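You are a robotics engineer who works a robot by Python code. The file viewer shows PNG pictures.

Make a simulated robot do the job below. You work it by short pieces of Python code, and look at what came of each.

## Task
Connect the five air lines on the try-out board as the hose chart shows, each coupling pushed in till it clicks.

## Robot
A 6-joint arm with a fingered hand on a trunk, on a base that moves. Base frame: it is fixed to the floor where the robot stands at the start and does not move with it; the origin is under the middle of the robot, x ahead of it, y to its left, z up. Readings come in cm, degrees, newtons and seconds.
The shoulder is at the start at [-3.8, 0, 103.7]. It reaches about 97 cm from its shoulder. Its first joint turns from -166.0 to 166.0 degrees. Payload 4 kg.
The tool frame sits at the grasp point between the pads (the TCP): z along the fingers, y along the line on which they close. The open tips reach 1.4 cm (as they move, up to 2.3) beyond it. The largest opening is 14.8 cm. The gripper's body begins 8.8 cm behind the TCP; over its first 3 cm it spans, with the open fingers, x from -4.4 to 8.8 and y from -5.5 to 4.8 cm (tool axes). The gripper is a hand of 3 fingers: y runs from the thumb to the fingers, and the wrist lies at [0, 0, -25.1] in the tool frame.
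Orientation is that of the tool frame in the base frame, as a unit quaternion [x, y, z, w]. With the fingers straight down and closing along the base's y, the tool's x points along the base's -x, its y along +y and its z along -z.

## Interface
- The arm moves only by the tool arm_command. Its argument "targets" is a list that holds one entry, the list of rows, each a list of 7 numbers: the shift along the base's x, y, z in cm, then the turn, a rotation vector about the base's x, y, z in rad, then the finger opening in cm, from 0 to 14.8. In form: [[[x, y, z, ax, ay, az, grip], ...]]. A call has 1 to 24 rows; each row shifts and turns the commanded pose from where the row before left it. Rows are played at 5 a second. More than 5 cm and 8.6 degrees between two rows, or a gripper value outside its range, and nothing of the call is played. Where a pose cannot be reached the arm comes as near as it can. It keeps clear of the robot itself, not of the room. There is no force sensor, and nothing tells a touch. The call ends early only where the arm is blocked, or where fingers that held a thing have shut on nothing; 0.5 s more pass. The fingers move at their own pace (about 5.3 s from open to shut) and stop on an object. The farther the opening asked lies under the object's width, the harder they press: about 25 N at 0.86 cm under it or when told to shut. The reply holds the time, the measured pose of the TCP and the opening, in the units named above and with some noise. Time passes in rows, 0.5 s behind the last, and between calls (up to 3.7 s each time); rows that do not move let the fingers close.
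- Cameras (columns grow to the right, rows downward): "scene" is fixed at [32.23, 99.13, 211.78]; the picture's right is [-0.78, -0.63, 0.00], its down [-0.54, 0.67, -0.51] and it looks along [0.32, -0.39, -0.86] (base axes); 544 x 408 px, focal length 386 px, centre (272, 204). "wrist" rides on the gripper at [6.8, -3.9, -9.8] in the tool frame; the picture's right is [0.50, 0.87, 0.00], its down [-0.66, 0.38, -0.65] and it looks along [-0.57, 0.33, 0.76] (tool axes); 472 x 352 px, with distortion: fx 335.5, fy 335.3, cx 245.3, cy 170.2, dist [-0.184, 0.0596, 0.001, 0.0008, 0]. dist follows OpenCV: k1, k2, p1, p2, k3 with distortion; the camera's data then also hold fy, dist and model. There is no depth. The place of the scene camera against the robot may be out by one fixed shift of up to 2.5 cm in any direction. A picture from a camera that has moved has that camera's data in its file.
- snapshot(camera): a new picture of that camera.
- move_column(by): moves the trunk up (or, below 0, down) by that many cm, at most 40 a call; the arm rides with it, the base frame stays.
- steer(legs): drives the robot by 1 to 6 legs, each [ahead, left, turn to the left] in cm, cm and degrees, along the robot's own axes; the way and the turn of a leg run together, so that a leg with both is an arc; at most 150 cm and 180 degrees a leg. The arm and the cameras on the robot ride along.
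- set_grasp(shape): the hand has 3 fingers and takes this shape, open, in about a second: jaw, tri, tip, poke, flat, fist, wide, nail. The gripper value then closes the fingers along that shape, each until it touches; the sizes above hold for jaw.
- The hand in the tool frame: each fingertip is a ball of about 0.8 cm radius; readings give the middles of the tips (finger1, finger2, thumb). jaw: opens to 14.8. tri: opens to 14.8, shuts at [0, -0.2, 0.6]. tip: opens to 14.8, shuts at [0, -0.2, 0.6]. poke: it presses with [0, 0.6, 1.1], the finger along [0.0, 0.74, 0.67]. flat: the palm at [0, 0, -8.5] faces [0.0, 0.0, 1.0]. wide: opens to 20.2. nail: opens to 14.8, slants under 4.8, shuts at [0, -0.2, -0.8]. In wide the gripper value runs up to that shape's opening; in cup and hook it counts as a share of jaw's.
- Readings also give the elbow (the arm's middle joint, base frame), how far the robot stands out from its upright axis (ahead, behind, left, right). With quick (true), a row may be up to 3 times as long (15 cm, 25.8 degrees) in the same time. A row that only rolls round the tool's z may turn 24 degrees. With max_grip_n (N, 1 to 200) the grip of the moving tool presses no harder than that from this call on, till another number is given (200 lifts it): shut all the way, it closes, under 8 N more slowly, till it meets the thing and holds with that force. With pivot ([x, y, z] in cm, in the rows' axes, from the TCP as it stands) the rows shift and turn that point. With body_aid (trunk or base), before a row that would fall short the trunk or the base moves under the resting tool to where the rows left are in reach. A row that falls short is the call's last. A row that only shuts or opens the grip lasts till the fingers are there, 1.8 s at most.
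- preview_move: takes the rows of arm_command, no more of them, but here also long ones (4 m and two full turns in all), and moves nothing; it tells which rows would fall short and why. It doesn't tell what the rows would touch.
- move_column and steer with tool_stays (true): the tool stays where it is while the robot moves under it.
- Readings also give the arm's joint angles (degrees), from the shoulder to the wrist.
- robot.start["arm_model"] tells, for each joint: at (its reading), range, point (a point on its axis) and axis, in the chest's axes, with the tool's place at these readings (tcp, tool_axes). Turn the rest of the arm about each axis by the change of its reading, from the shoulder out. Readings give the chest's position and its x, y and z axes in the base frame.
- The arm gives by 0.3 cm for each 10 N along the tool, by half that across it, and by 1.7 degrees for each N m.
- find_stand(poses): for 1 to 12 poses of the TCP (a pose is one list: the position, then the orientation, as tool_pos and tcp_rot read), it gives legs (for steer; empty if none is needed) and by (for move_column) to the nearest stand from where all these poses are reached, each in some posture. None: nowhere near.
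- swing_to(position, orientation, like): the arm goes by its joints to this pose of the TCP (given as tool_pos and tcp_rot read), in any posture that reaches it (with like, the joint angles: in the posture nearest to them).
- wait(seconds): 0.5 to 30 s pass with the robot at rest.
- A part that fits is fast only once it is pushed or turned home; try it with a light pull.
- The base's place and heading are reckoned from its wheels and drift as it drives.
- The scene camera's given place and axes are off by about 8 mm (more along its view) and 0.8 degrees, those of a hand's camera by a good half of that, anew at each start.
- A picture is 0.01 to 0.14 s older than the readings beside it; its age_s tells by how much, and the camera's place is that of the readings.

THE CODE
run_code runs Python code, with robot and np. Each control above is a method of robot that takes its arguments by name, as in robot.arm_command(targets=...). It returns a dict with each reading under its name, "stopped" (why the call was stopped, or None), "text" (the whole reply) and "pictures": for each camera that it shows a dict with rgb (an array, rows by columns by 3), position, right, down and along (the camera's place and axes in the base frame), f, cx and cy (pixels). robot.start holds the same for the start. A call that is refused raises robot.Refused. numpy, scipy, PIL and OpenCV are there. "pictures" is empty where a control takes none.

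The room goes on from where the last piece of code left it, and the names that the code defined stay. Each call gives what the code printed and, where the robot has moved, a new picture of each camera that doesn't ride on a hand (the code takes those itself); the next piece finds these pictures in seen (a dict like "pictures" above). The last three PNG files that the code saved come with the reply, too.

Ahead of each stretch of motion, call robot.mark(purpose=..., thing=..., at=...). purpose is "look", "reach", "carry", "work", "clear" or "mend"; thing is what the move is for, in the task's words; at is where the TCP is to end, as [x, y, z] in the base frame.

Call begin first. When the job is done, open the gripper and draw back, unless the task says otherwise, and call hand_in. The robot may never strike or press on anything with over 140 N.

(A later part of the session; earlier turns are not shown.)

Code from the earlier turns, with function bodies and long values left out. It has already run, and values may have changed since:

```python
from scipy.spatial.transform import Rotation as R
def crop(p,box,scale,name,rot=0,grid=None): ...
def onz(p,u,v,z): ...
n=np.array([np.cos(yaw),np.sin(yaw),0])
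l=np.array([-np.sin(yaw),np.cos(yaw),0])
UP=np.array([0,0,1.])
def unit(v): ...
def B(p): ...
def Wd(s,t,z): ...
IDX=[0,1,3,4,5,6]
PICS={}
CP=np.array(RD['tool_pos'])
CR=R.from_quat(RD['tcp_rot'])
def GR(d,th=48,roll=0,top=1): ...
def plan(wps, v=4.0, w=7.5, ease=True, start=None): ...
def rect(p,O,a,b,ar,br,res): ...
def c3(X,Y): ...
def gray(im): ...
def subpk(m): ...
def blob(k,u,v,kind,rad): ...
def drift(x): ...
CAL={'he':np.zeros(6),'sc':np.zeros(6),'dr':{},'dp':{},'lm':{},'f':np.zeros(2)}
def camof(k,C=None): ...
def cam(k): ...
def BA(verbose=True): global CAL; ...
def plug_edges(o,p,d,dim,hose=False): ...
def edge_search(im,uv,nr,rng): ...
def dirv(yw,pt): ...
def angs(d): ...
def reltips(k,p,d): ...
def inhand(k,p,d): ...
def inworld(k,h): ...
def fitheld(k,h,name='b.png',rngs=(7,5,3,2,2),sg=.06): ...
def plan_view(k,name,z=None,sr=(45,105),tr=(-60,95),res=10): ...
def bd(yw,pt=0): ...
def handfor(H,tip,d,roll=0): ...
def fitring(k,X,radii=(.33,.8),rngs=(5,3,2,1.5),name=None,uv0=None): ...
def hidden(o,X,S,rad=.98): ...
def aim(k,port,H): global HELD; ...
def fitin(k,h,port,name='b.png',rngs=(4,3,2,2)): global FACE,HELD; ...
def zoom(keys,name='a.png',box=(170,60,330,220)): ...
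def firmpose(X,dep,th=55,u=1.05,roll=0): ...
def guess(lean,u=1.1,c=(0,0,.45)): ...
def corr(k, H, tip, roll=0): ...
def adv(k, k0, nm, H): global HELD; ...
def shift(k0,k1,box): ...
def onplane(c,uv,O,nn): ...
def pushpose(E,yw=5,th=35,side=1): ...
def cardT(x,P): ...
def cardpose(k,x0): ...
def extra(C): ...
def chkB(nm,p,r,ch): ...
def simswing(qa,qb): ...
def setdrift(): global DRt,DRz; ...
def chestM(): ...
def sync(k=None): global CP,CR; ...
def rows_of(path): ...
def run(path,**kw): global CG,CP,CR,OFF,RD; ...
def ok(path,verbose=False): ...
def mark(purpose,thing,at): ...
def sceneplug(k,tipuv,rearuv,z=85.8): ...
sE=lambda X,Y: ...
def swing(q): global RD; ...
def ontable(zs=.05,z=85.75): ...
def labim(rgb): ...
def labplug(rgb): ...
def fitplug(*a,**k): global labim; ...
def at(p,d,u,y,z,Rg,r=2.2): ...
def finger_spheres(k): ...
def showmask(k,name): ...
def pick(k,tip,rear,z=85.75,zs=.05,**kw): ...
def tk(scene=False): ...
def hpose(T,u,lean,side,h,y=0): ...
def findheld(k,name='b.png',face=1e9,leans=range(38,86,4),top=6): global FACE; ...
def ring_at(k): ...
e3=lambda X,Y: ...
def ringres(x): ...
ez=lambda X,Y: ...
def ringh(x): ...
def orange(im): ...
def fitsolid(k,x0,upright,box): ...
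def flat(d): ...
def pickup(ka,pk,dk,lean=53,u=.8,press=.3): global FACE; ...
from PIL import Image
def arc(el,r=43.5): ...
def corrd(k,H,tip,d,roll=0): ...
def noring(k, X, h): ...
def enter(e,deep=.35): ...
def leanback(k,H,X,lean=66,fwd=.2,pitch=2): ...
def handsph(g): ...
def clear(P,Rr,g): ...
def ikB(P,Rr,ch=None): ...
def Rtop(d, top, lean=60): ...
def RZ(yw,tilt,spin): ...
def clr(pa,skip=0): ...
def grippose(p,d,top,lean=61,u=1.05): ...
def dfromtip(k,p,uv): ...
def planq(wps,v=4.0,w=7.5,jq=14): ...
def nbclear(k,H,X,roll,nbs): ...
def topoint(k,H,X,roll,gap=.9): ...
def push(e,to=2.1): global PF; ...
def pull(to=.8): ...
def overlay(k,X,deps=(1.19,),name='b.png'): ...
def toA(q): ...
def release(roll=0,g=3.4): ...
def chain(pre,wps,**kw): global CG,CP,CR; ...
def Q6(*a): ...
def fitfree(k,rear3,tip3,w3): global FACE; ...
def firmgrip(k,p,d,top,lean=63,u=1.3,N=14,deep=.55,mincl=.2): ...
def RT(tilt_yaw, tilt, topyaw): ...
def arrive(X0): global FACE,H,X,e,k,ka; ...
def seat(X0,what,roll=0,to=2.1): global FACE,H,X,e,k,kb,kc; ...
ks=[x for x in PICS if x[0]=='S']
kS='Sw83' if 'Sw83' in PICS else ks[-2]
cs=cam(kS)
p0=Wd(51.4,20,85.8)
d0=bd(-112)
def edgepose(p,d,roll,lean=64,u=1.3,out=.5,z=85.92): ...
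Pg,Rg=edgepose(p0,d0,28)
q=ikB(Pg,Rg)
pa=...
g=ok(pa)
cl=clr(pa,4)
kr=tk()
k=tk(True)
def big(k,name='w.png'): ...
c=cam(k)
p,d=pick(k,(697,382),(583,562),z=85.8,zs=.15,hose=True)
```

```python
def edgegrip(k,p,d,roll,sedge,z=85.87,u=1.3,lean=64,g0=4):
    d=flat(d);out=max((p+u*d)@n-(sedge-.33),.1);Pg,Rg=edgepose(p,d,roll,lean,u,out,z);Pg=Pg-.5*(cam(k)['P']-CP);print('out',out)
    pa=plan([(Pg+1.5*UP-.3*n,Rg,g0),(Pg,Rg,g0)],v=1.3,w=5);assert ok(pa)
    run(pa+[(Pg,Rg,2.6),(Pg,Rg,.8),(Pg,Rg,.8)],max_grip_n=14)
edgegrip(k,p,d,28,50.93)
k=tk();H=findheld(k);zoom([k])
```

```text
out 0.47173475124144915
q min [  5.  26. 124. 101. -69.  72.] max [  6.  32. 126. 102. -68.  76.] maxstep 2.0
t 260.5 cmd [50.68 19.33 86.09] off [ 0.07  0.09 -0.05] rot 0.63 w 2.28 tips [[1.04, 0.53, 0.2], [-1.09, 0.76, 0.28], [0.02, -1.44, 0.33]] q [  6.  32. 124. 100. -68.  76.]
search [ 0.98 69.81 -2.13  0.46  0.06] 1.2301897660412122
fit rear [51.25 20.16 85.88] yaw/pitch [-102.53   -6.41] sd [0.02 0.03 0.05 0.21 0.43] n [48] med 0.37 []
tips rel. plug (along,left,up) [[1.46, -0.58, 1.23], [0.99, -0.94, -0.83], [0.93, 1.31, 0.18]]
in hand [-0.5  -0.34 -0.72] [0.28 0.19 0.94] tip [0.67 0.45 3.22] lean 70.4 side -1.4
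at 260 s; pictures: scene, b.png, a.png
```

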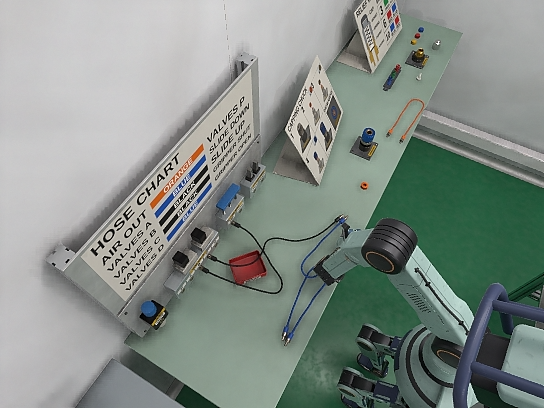

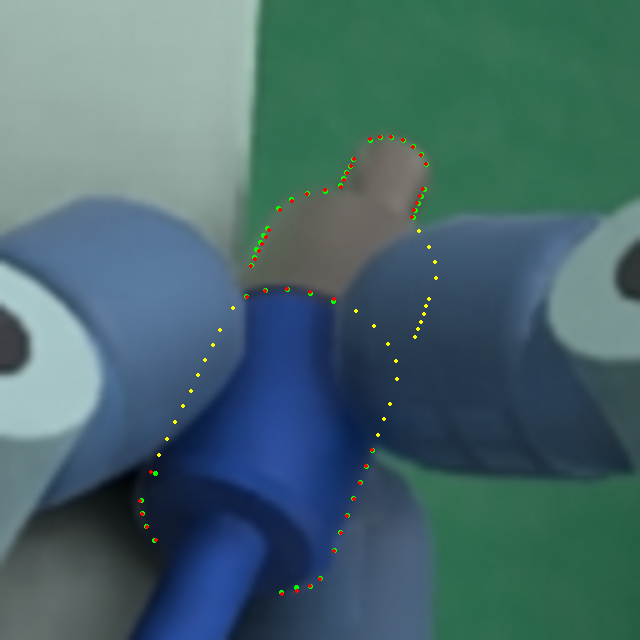

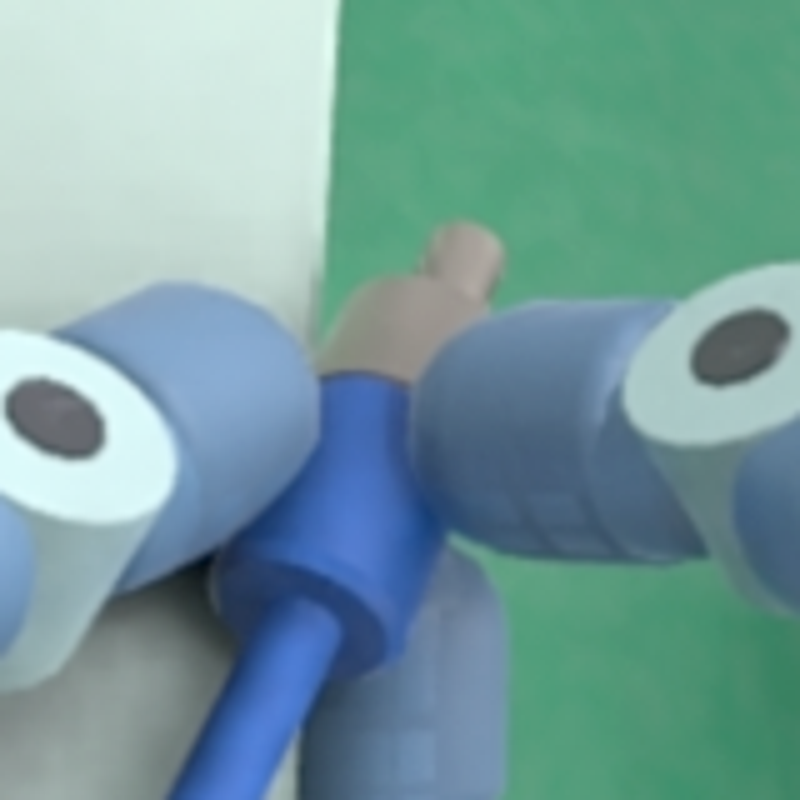

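```python
XO=CAL['lm']['OPEN'];LE=70
wps=[(CP+2.5*UP-.5*n+.3*l,CR,None),(Wd(55,25,101),GR(bd(-104,18),LE,15),None),(Wd(62,36,114),GR(bd(-90,36),LE,0),None),(Wd(64,38,122),GR(bd(-85,42),LE,0),None)]
pa=plan(wps,v=2.8,w=6);print(len(pa));g=ok(pa,True);clr(pa,2);assert g
mark('carry','blue hose to GRIPPER OPEN',XO-3*n);run(pa)
k=tk(True);crop(cam('S'+k),(200,150,440,360),5,'s.png',grid=20)
```

```text
18
q min [ -18.   19.  106.   80. -117.   11.] max [  6.  32. 125. 104. -68.  76.] maxstep 5.0
would fall short: row 15 (row 15: joint 5 at its end (1 is at the shoulder); short by 0.9 cm and 1.0 degrees; the last pose is in reach with the trunk moved by -10.0 cm; with body_aid the robot looks for a place from which the rows are in reach)
2 tcp [51. 20. 92.] q [  4.  27. 125. 103. -75.  68.] wr [55. 44. 99.] el [ 41.  45. 131.]  
5 tcp [54. 24. 99.] q [ -2.  26. 120. 103. -90.  55.] wr [ 58.  48. 101.] el [ 41.  47. 131.]  
8 tcp [ 57.  28. 105.] q [  -8.   26.  116.  101. -101.   43.] wr [ 60.  53. 103.] el [ 40.  49. 132.]  
11 tcp [ 60.  33. 110.] q [ -14.   26.  110.   97. -111.   31.] wr [ 61.  58. 105.] el [ 40.  51. 132.]  
12 tcp [ 61.  35. 112.] q [ -16.   25.  109.   95. -113.   27.] wr [ 62.  59. 106.] el [ 40.  52. 132.] LIMIT [5] 
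13 tcp [ 62.  36. 114.] q [ -17.   25.  108.   92. -115.   21.] wr [ 62.  60. 107.] el [ 39.  52. 132.] LIMIT [5] 
14 tcp [ 63.  37. 116.] q [ -18.   23.  107.   88. -116.   18.] wr [ 62.  61. 109.] el [ 39.  52. 133.] LIMIT [5] 
15 tcp [ 63.  37. 119.] q [ -18.   22.  106.   85. -117.   15.] wr [ 62.  61. 110.] el [ 38.  52. 133.] LIMIT [5] 
16 tcp [ 64.  38. 121.] q [ -18.   20.  106.   82. -117.   12.] wr [ 62.  61. 112.] el [ 37.  52. 134.] LIMIT [5] 
17 tcp [ 64.  38. 122.] q [ -18.   19.  106.   80. -117.   11.] wr [ 62.  61. 113.] el [ 37.  52. 134.] LIMIT [5] 
clearance (3.5, 'bench', 2)
Traceback (most recent call last):
  File "code128", line 3, in <module>
    pa=plan(wps,v=2.8,w=6);print(len(pa));g=ok(pa,True);clr(pa,2);assert g
                                                                         ^
AssertionError
at 260 s; pictures: scene
```

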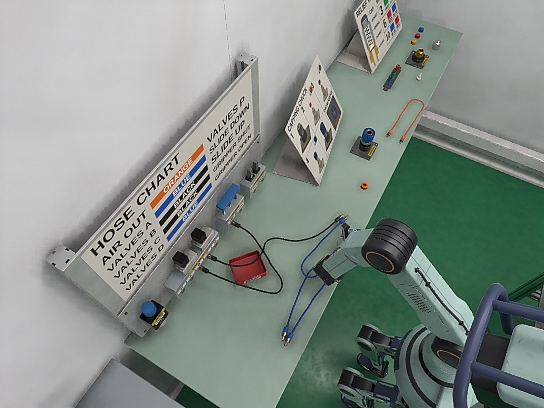

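```python
wps=[(CP+2.5*UP-.5*n+.3*l,CR,None),(Wd(55,25,101),GR(bd(-98,16),LE,15),None),(Wd(63,36,114),GR(bd(-82,30),LE,0),None),(Wd(66,38,122),GR(bd(-74,36),LE,0),None)]
pa=plan(wps,v=2.8,w=6);print(len(pa));g=ok(pa);clr(pa,2);assert g
mark('carry','blue hose to GRIPPER OPEN',XO-3*n);run(pa)
k=tk(True);crop(cam('S'+k),(200,150,440,360),5,'s.png',grid=20)
```

```text
18
q min [ -20.   14.  110.   78. -107.   12.] max [  6.  32. 126. 102. -68.  76.] maxstep 5.0
clearance (3.6, 'bench', 2)
t 264.5 cmd [ 66.  38. 122.] off [0.08 0.06 0.15] rot 0.18 w 2.25 tips [[0.98, 0.53, 0.23], [-1.16, 0.58, 0.34], [-0.01, -1.55, 0.4]] q [ -20.   14.  110.   78. -106.   11.]
at 266 s; pictures: scene, s.png
```

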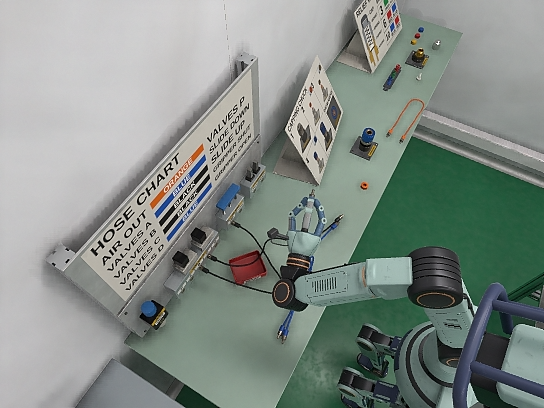

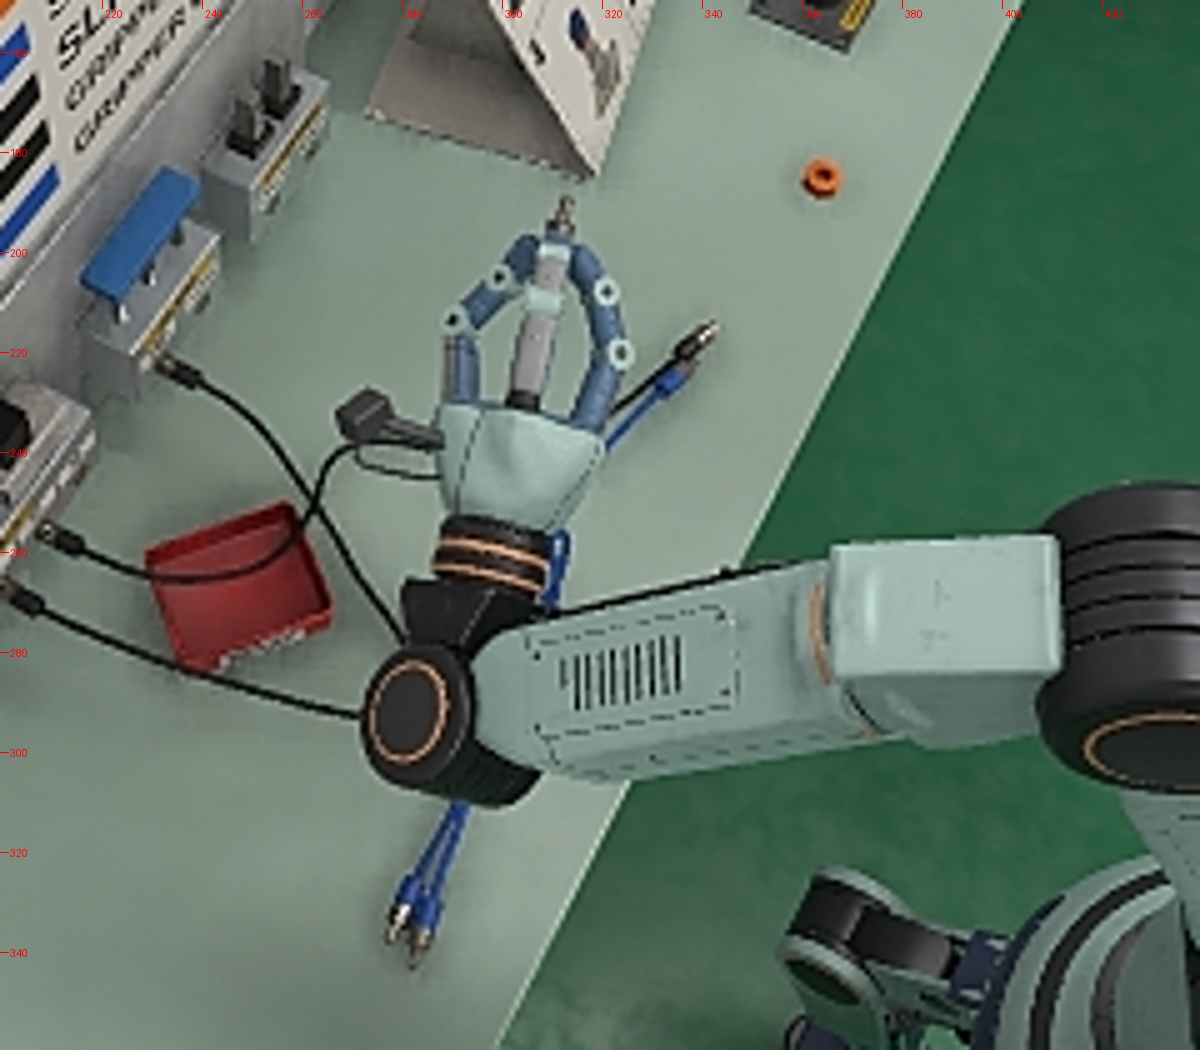

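```python
pa=plan([(Wd(64,37,143),GR(bd(-70,42),LE,0),None)],v=2.2,w=6);assert ok(pa);run(pa)
k=tk(True);crop(cam('S'+k),(200,150,440,360),5,'s.png',grid=20)
```

```text
q min [ -20.   -3.  101.   65. -106.  -14.] max [-20.  14. 110.  78. -97.  11.] maxstep 2.0
t 272.8 cmd [ 64.  37. 143.] off [ 0.03  0.15 -0.07] rot 0.22 w 2.25 tips [[0.95, 0.49, 0.27], [-1.08, 0.6, 0.26], [-0.01, -1.53, 0.34]] q [-20.  -3. 100.  65. -97. -14.]
at 274 s; pictures: scene, s.png
```

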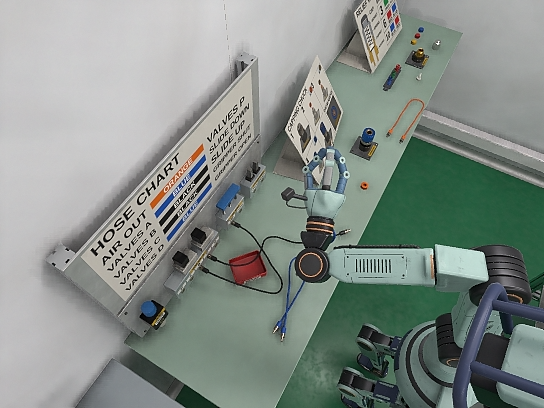

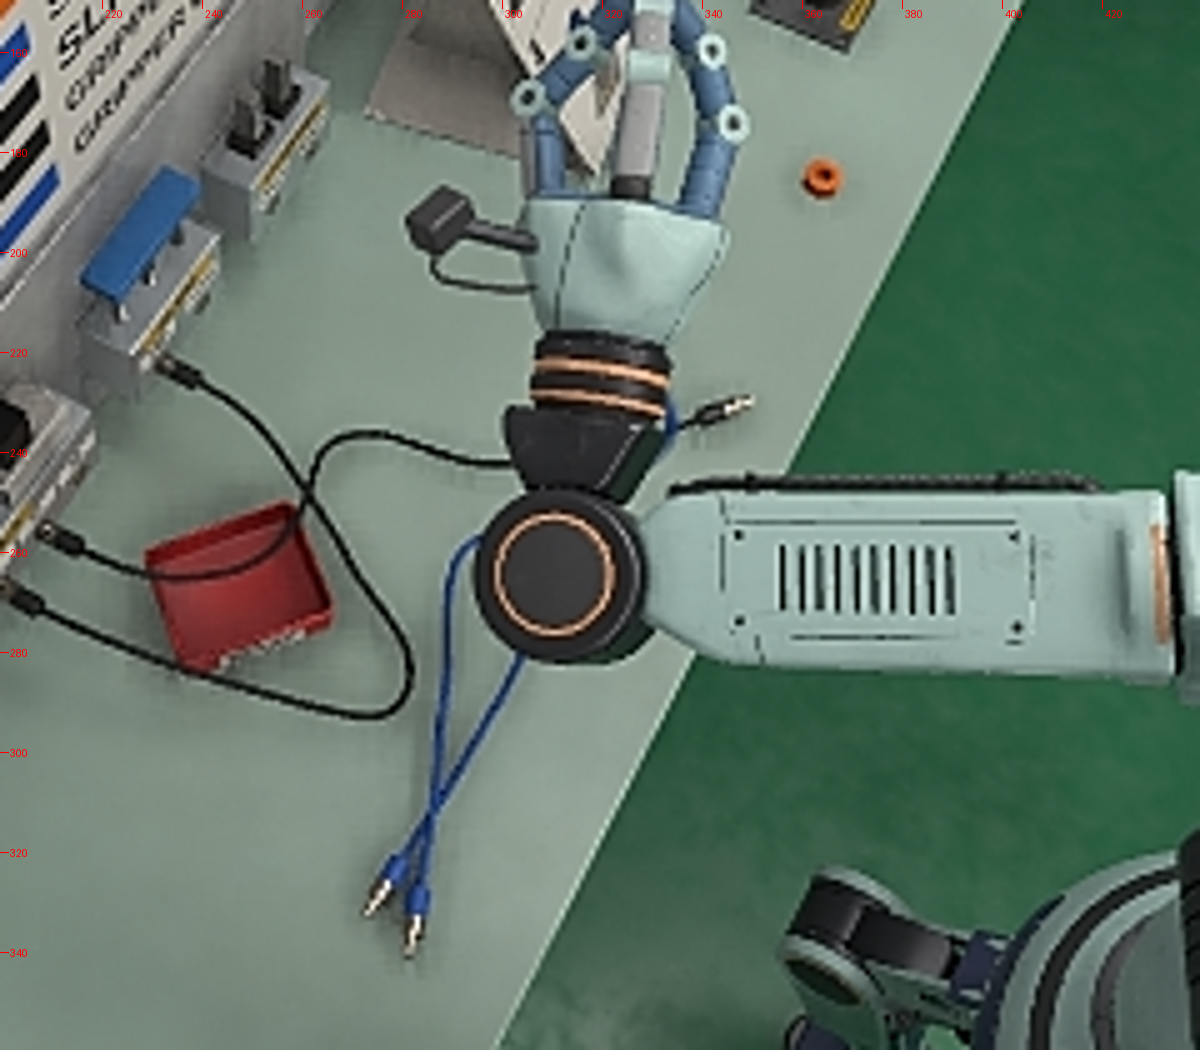

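```python
pa=plan([(Wd(46,27,141),GR(bd(-78,38),LE,0),None)],v=1.8,w=6);assert ok(pa);run(pa)
k=tk(True);crop(cam('S'+k),(200,100,500,360),4,'s.png',grid=20)
```

```text
q min [-20. -29. 100.  65. -98. -14.] max [-11.  -3. 127.  71. -95. -12.] maxstep 3.0
t 281.3 cmd [ 46.  27. 141.] off [0.15 0.09 0.02] rot 0.21 w 2.13 tips [[0.95, 0.49, 0.27], [-1.25, 0.58, 0.24], [-0.02, -1.46, 0.38]] q [-11. -28. 126.  71. -96. -13.]
at 283 s; pictures: scene, s.png
```

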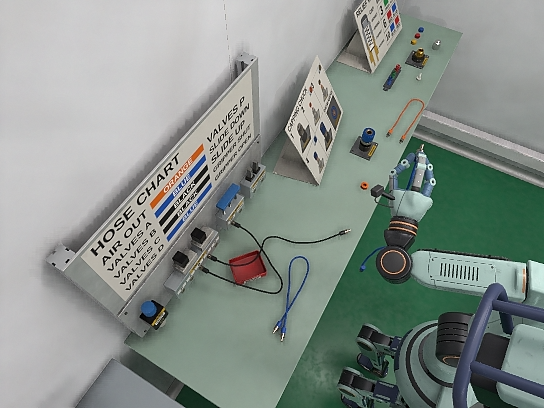

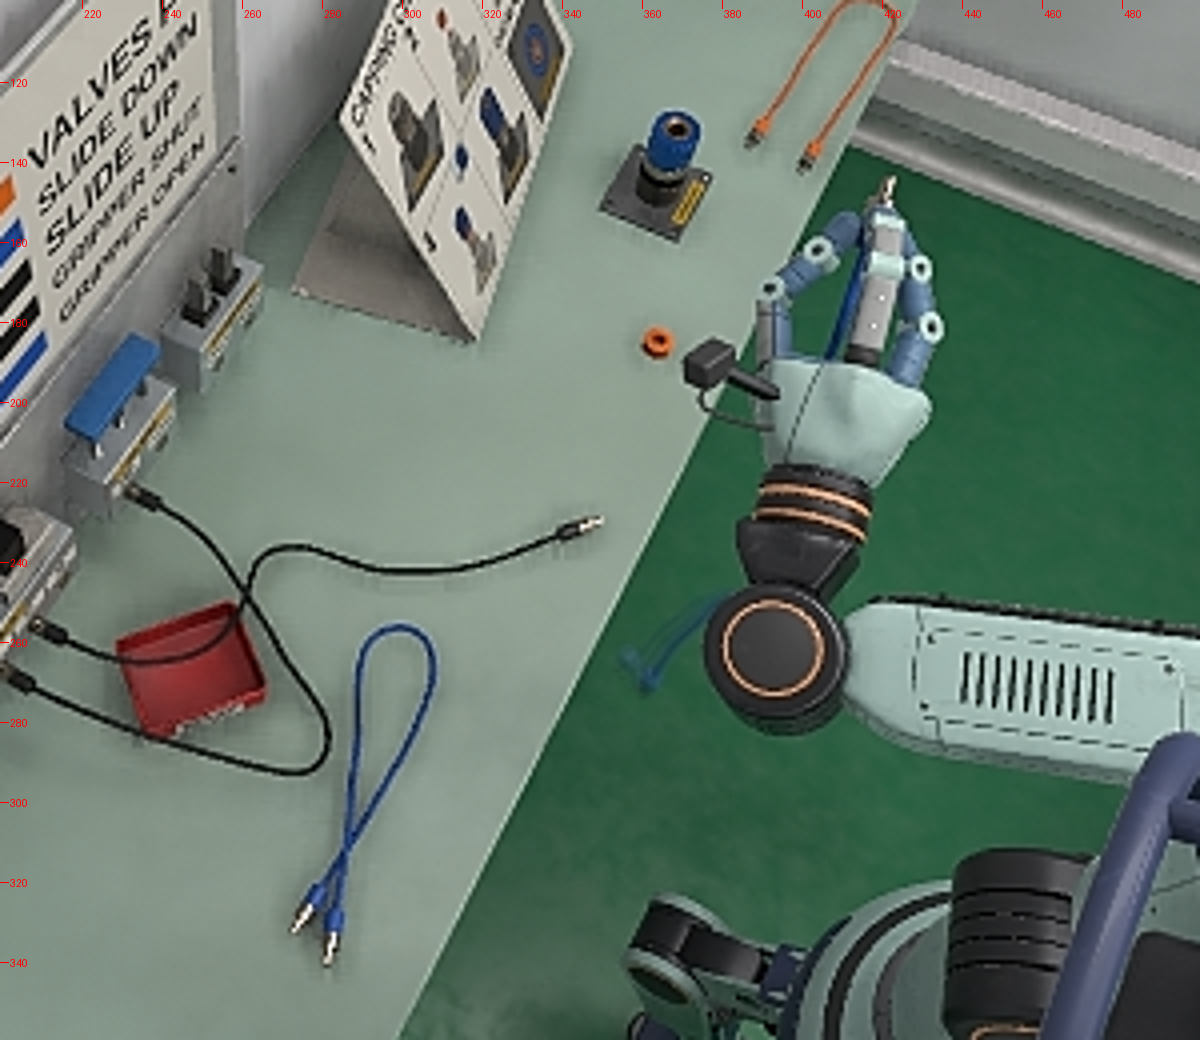

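```python
Pend,Rend=handfor(H,XO-2.5*n+.8*UP,n)
wps=[(Wd(45.5,26,132),GR(bd(-78,30),LE),None),(Wd(48,25.5,125),GR(bd(-74,24),LE),None),(Wd(59,25,122.5),GR(bd(-55,20),LE),None),(Wd(71,26,117),GR(bd(-30,16),LE),None),(Wd(79.5,26.5,108.5),GR(bd(-10,10),LE),None),(Wd(83.5,26.6,99.5),GR(bd(0,3),LE),None),(Pend,Rend,None)]
pa=plan(wps,v=3,w=6.5);print(len(pa));assert ok(pa);clr(pa);run(pa);arrive(XO)
```

```text
25
q min [-11. -29. 104. -39. -96. -13.] max [ 25.  31. 140.  80. -41.  87.] maxstep 12.0
clearance (4.1, 'blocks', 24)
t 289.8 cmd [ 65.77  25.47 119.9 ] off [ 0.05 -0.07 -0.01] rot 0.21 w 2.26 tips [[0.92, 0.58, 0.32], [-1.05, 0.71, 0.32], [-0.01, -1.38, 0.28]] q [  9. -11. 132.  46. -49.  28.]
t 292.8 cmd [85.22 26.8  95.27] off [0.1  0.08 0.17] rot 0.23 w 2.23 tips [[1.12, 0.59, 0.3], [-1.24, 0.65, 0.3], [-0.02, -1.5, 0.44]] q [ 24.  31. 104. -39. -42.  87.]
fit rear [84.47 26.94 95.06] yaw/pitch [ 8.99 -3.08] sd [0.04 0.03 0.04 0.38 0.35] n [50] med 0.48 []
tips rel. plug (along,left,up) [[1.49, -0.01, 1.47], [0.96, -1.26, -0.46], [1.02, 1.21, -0.52]]
in hand [-0.44 -0.37 -0.71] [0.23 0.16 0.96] tip [0.52 0.31 3.31] lean 73.6 side -1.6
ring w96 [91.02 26.77 94.16] [0.5  0.88] 64 0.04 [261.16  86.24]
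port - tip [ 2.37 -0.14 -0.68] dir [ 1.   -0.01 -0.05]
at 293 s; pictures: scene, b.png, w.png, s.png
```

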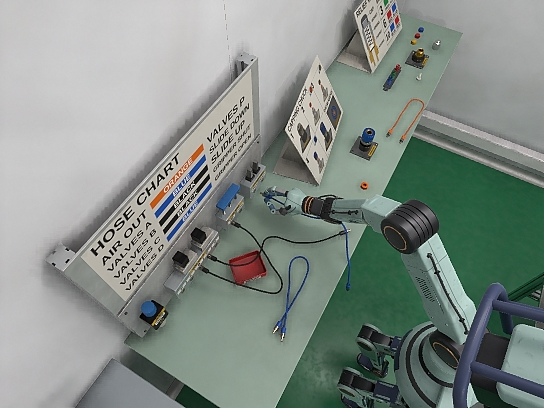

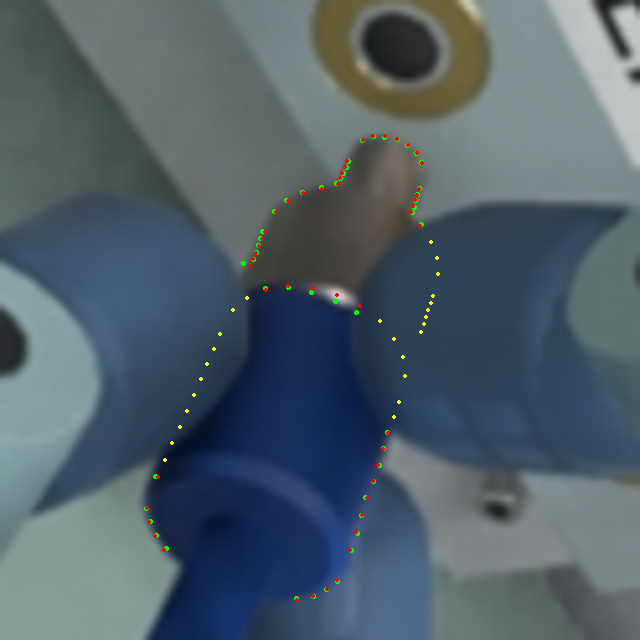

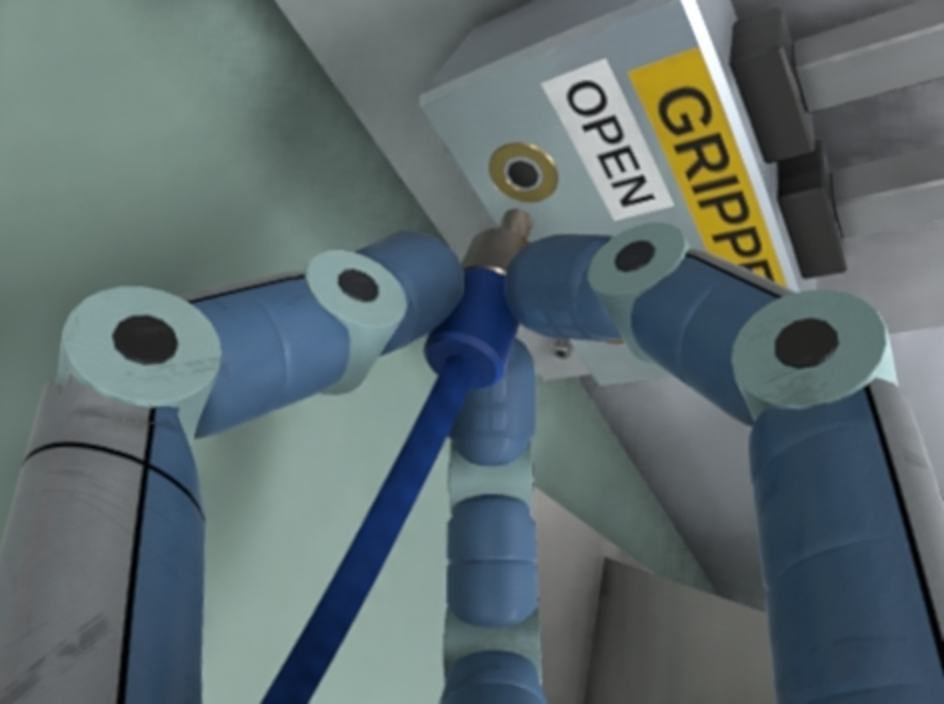

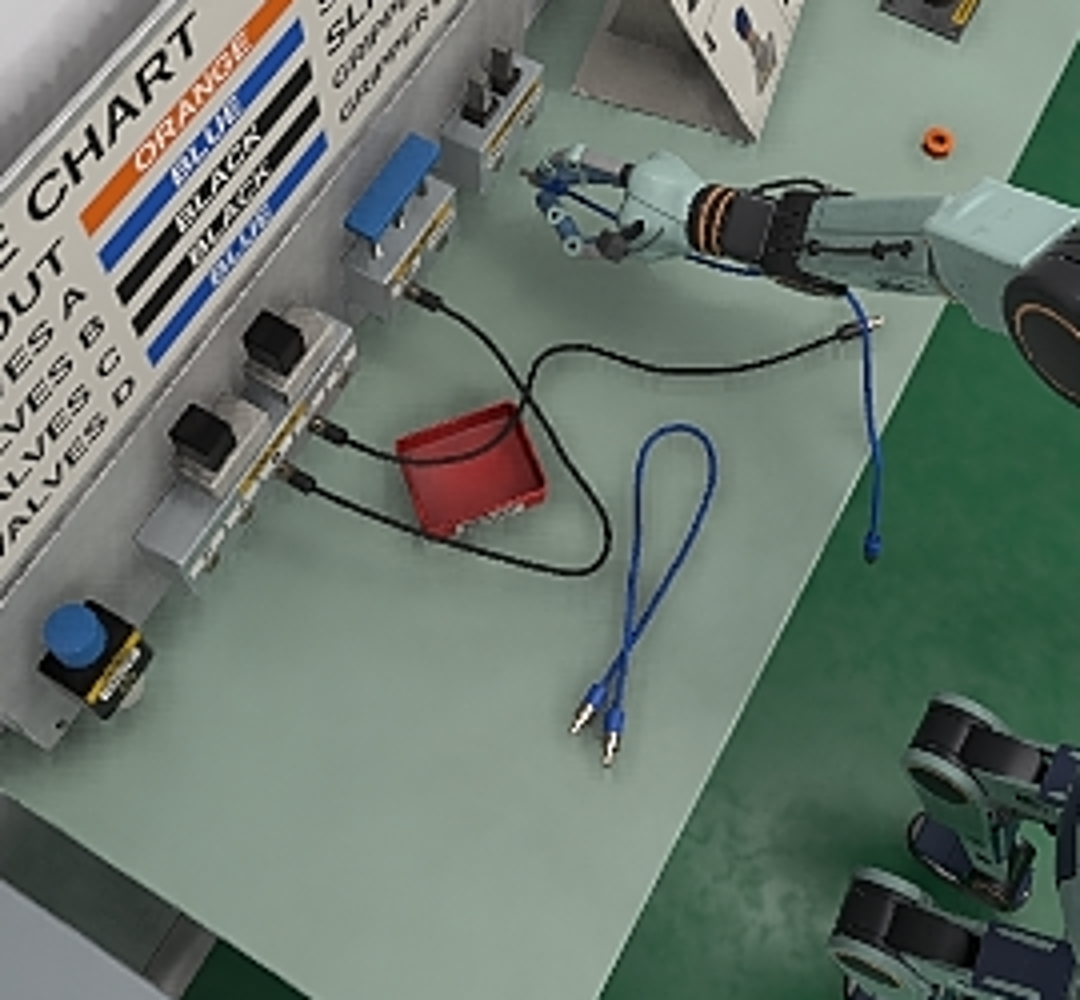

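```python
seat(XO,'blue hose into GRIPPER OPEN')
k=tk(True);cs=cam('S'+k);crop(np.clip((cs['rgb']/255.)**.7*290,0,255).astype(np.uint8),(300,200,390,310),8,'s.png',grid=10)
```

```text
q min [ 24.  31. 102. -39. -46.  84.] max [ 24.  34. 104. -37. -42.  87.] maxstep 2.0
t 293.8 cmd [86.66 26.65 94.41] off [ 0.22 -0.02  0.17] rot 0.23 w 2.22 tips [[1.12, 0.59, 0.3], [-1.24, 0.65, 0.3], [-0.02, -1.5, 0.44]] q [ 24.  34. 101. -36. -45.  84.]
ring w97 [91.02 26.83 94.22] [0.5  0.88] 50 0.08 [260.63  97.59]
port - tip [ 0.78  0.13 -0.02] dir [ 1.  0. -0.]
fit rear [86.06 26.71 94.27] yaw/pitch [ 9.25 -0.71] sd [0.05 0.03 0.04 0.36 0.33] n [49] med 0.45 []
tips rel. plug (along,left,up) [[1.46, -0.03, 1.47], [0.95, -1.28, -0.47], [1.01, 1.19, -0.54]]
in hand [-0.4  -0.38 -0.71] [0.22 0.16 0.96] tip [0.51 0.3  3.33] lean 74.2 side -1.7
ring w97 [91.02 26.83 94.22] [0.5  0.88] 50 0.08 [260.63  97.6 ]
port - tip [0.77 0.12 0.01] dir [ 1.   -0.   -0.01]
t 297.0 cmd [89.54 26.77 94.41] off [-0.5  -0.11  0.21] rot 0.23 w 2.28 tips [[0.97, 0.45, 0.21], [-1.17, 0.61, 0.27], [-0.02, -1.5, 0.44]] q [ 22.  37.  96. -37. -42.  86.]
t 298.9 cmd [88.24 26.77 94.41] off [ 0.54 -0.08  0.02] rot 0.26 w 2.11 tips [[1.0, 0.64, 0.27], [-1.15, 0.71, 0.36], [-0.04, -1.38, 0.33]] q [ 23.  36.  97. -36. -43.  85.]
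advance pushed 1.60, pulled 1.34
at 299 s; pictures: scene, a.png, b.png, s.png
```

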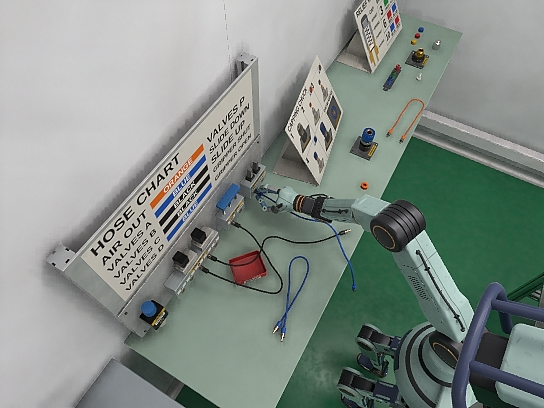

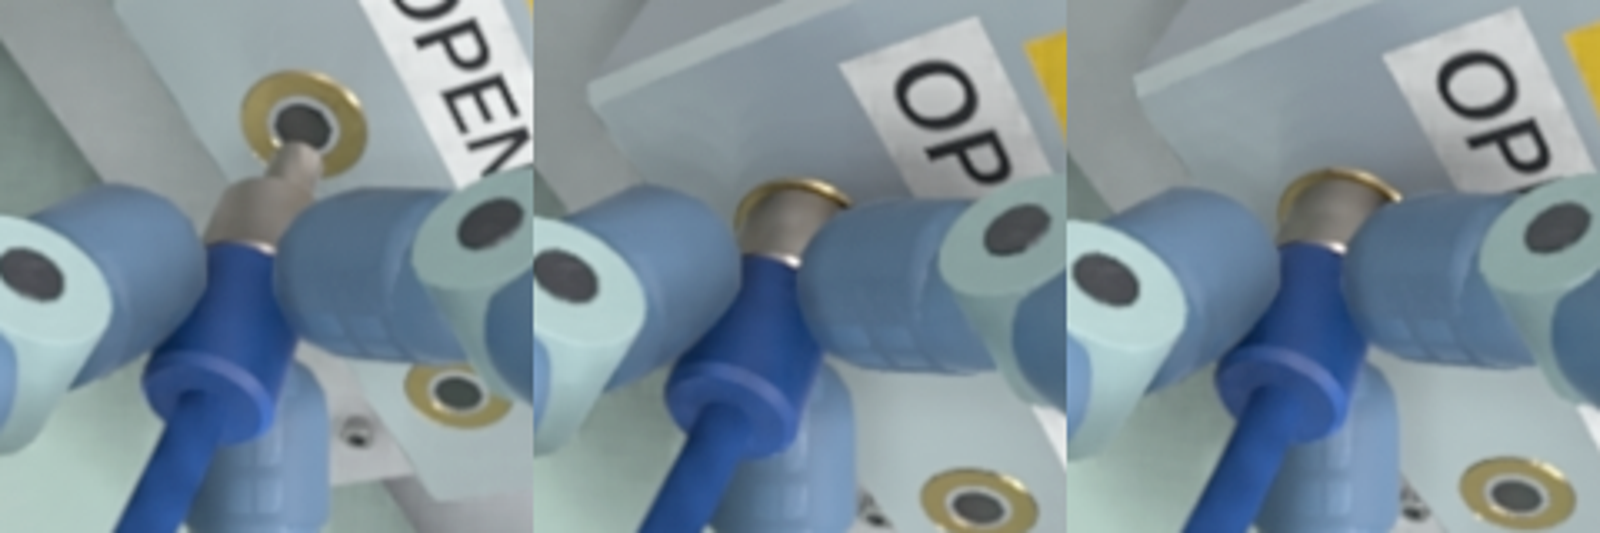

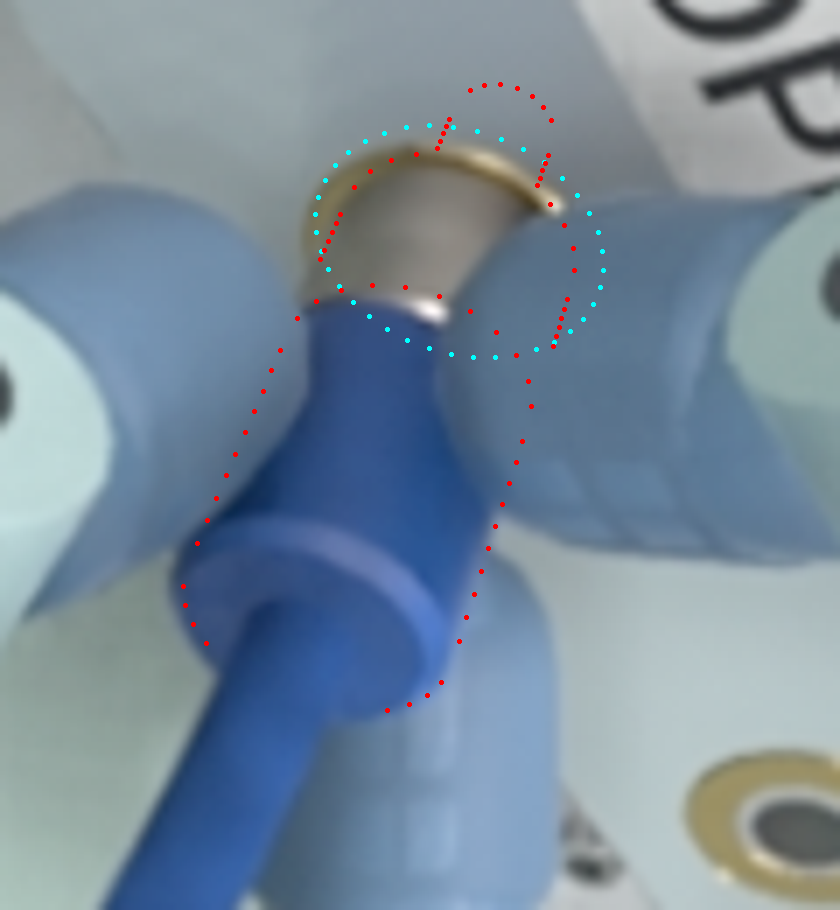

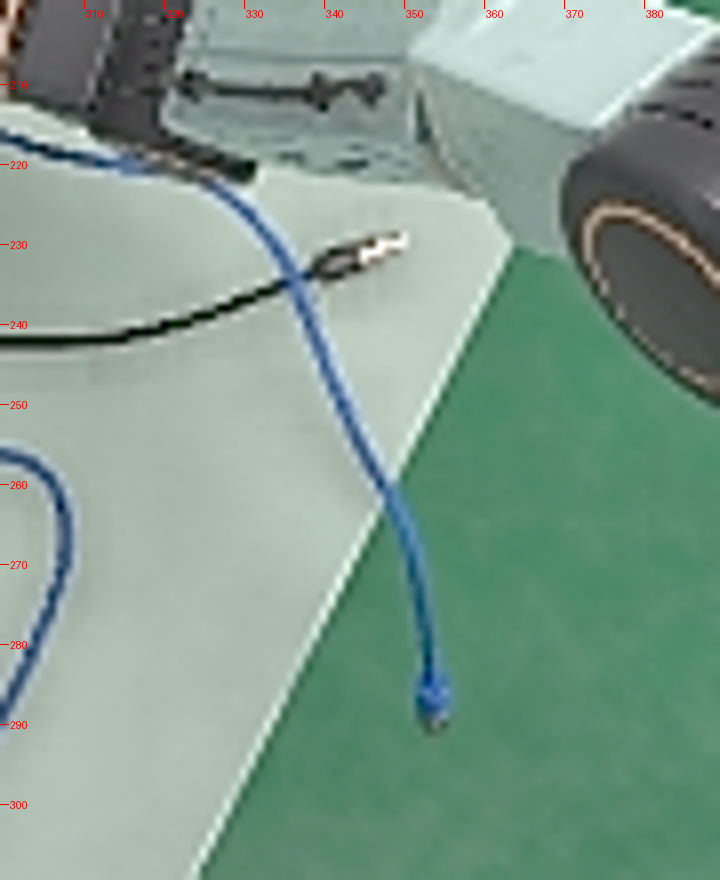

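```python
print(B(onz(cs,348,261,85.4)),[B(onz(cs,353.5,285.5,z)).round(1) for z in(72,74,76,78)])
p0=onz(cs,353.5,285.5,74.5);d0=dfromtip('S'+k,p0,(353.5,291));print(B(d0))
for psi in range(110,260,15):
    Pg,Rg,uv_=grippose(p0,d0,bd(psi),63);q=ikB(Pg,Rg);q2=ikB(Pg+2.8*uv_-1.5*d0,Rg);print(psi,q[IDX].round(0),toA(q)[4:].round(0),'pre q3',q2[3].round(0),clear(Pg,Rg,3))
```

```text
[50.91 31.34 85.4 ] [array([45.4, 32.9, 72. ]), array([45.5, 33.8, 74. ]), array([45.5, 34.6, 76. ]), array([45.6, 35.5, 78. ])]
[-0.22  0.06 -0.97]
110 [   5.   26.  140.  103.  -22. -160.] [-77.  22.  20.] pre q3 142.0 (-0.0, 'bench')
125 [   8.   24.  144.   75.  -17. -149.] [-105.   17.   31.] pre q3 147.0 (0.5, 'bench')
140 [  13.   23.  148.   39.  -15. -132.] [-141.   15.   48.] pre q3 152.0 (1.2, 'bench')
155 [  19.   23.  149.    2.  -16. -115.] [-178.   16.   65.] pre q3 154.0 (1.9, 'bench')
170 [  26.   23.  149.  -32.  -17. -102.] [148.  17.  78.] pre q3 153.0 (2.7, 'bench')
185 [ 32.  25. 146. -63. -20. -92.] [117.  20.  88.] pre q3 150.0 (3.2, 'bench')
200 [ 36.  26. 142. -89. -24. -85.] [91. 24. 95.] pre q3 145.0 (2.4, 'bench')
215 [  38.   28.  137. -109.  -29.  -81.] [71. 29. 99.] pre q3 138.0 (1.6, 'bench')
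230 [  39.   31.  132. -124.  -35.  -81.] [56. 35. 99.] pre q3 132.0 (0.8, 'bench')
245 [  38.   33.  126. -135.  -41.  -83.] [45. 41. 97.] pre q3 125.0 (-0.8, 'bench')
at 299 s; pictures: none, as the robot has not moved
```

```python
d0=unit(-.28*n+.1*l-.95*UP);topv=bd(203);Pg,Rg,uv_=grippose(p0,d0,topv,63);Ppre=Pg+2.8*uv_-1.5*d0
qh=ikB(Wd(43,32,90),R.from_rotvec(-np.radians(25)*UP)*Rg);print(qh)
pa=chain(release(0),[(Q6(27,12,118,-50,-33,45),5),(Q6(33,0,136,-85,-22,-30),5),(Q6(36,9,144,-115,-20,-45),5),(Ppre,Rg,5)],v=4.2,w=8.3)
print(len(pa));g=ok(pa,True);cl=clr(pa,4)
```

```text
[  45.33   -3.41    0.    142.89 -136.    -38.96  -17.45]
[[24.0, 30.0, 103.0, -38.0, -43.0, 87.0], [27.0, 12.0, 118.0, -50.0, -33.0, 45.0], [33.0, 0.0, 136.0, -85.0, -22.0, -30.0], [36.0, 9.0, 144.0, -115.0, -20.0, -45.0], [41.0, 24.0, 140.0, -115.0, -28.0, -66.0]]
33
q min [  23.    0.   97. -115.  -43.  -66.] max [ 41.  36. 144. -36. -20.  87.] maxstep 9.0
2 tcp [88. 27. 95.] q [ 23.  36.  98. -37. -43.  85.] wr [ 64.  26. 102.] el [ 43.  37. 127.]  
5 tcp [86. 27. 98.] q [ 24.  29. 104. -39. -42.  84.] wr [ 62.  26. 106.] el [ 40.  38. 131.]  
8 tcp [ 81.  27. 101.] q [ 25.  19. 111. -44. -38.  65.] wr [ 58.  27. 110.] el [ 36.  39. 134.]  
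11 tcp [ 77.  27. 102.] q [ 27.  12. 118. -50. -33.  46.] wr [ 54.  28. 113.] el [ 32.  41. 137.]  
14 tcp [ 73.  28. 101.] q [ 28.   8. 123. -56. -30.  27.] wr [ 51.  28. 114.] el [ 30.  42. 138.]  
17 tcp [ 69.  28. 100.] q [ 30.   4. 127. -63. -27.   8.] wr [ 49.  29. 115.] el [ 28.  43. 139.]  
20 tcp [65. 28. 99.] q [ 31.   2. 130. -71. -25. -10.] wr [ 46.  29. 115.] el [ 26.  44. 140.]  
23 tcp [61. 28. 96.] q [ 33.   0. 135. -82. -22. -26.] wr [ 44.  30. 114.] el [ 26.  44. 140.]  
26 tcp [54. 30. 90.] q [ 34.   2. 140. -98. -21. -36.] wr [ 42.  30. 112.] el [ 26.  44. 140.]  
29 tcp [46. 31. 83.] q [  36.    9.  144. -115.  -20.  -44.] wr [ 40.  30. 107.] el [ 30.  41. 138.]  
32 tcp [43. 33. 76.] q [  41.   24.  140. -115.  -28.  -66.] wr [ 39.  26. 100.] el [ 35.  34. 133.]  
clearance (-0.4, 'bench', 28)
at 299 s; pictures: scene
```

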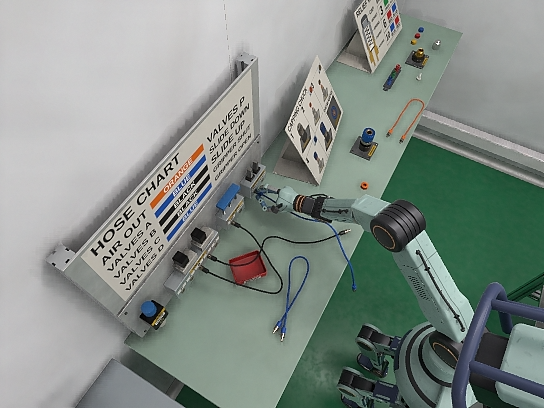

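```python
pa=chain(release(0),[(Q6(28,12,118,-56,-35,55),5),(Q6(39,-4,137,-108,-32,-2),5),(Q6(44,2,143,-132,-35,-30),5),(Ppre,Rg,5)],v=4.2,w=8.3)
print(len(pa));g=ok(pa);cl=clr(pa,4);print([B(x[0]).round(0).tolist() for x in pa[-12:]]);assert g and cl>1.5
mark('clear','GRIPPER OPEN plug',pa[4][0]);run(pa[:5]);kr=tk()
mark('reach','other end of the blue hose',Pg);run(pa[5:])
k=tk(True);ka=k;big(k);zoom([kr],box=(150,40,330,220))
```

```text
[[24.0, 30.0, 103.0, -38.0, -43.0, 87.0], [28.0, 12.0, 118.0, -56.0, -35.0, 55.0], [39.0, -4.0, 137.0, -108.0, -32.0, -2.0], [44.0, 2.0, 143.0, -132.0, -35.0, -30.0], [41.0, 24.0, 140.0, -115.0, -28.0, -66.0]]
33
q min [  23.   -4.   97. -132.  -43.  -66.] max [ 44.  36. 143. -36. -28.  87.] maxstep 13.0
clearance (2.8, 'blocks', 4)
[[58.0, 30.0, 98.0], [57.0, 30.0, 97.0], [55.0, 30.0, 95.0], [52.0, 30.0, 94.0], [50.0, 30.0, 92.0], [47.0, 31.0, 90.0], [45.0, 31.0, 89.0], [44.0, 32.0, 87.0], [43.0, 32.0, 85.0], [43.0, 32.0, 81.0], [43.0, 32.0, 78.0], [43.0, 33.0, 76.0]]
t 301.0 cmd [86.36 26.77 97.61] off [ 0.13 -0.03 -0.03] rot 0.18 w 3.45 tips [[2.16, 1.27, 0.64], [-2.19, 1.2, 0.63], [0.02, -2.5, 0.57]] q [ 24.  31. 102. -38. -43.  87.]
t 304.2 cmd [ 63.63  29.57 100.08] off [ 0.21 -0.05 -0.08] rot 0.17 w 5.0 tips [[2.82, 1.6, 0.6], [-2.83, 1.6, 0.55], [0.07, -3.28, 0.62]] q [ 34.  -0. 130. -86. -32.  20.]
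t 307.4 cmd [43.03 32.59 76.06] off [ 0.28  0.01 -0.09] rot 0.14 w 5.02 tips [[2.82, 1.6, 0.6], [-2.83, 1.6, 0.55], [0.07, -3.28, 0.62]] q [  40.   24.  140. -116.  -28.  -64.]
at 307 s; pictures: scene, w.png, a.png
```

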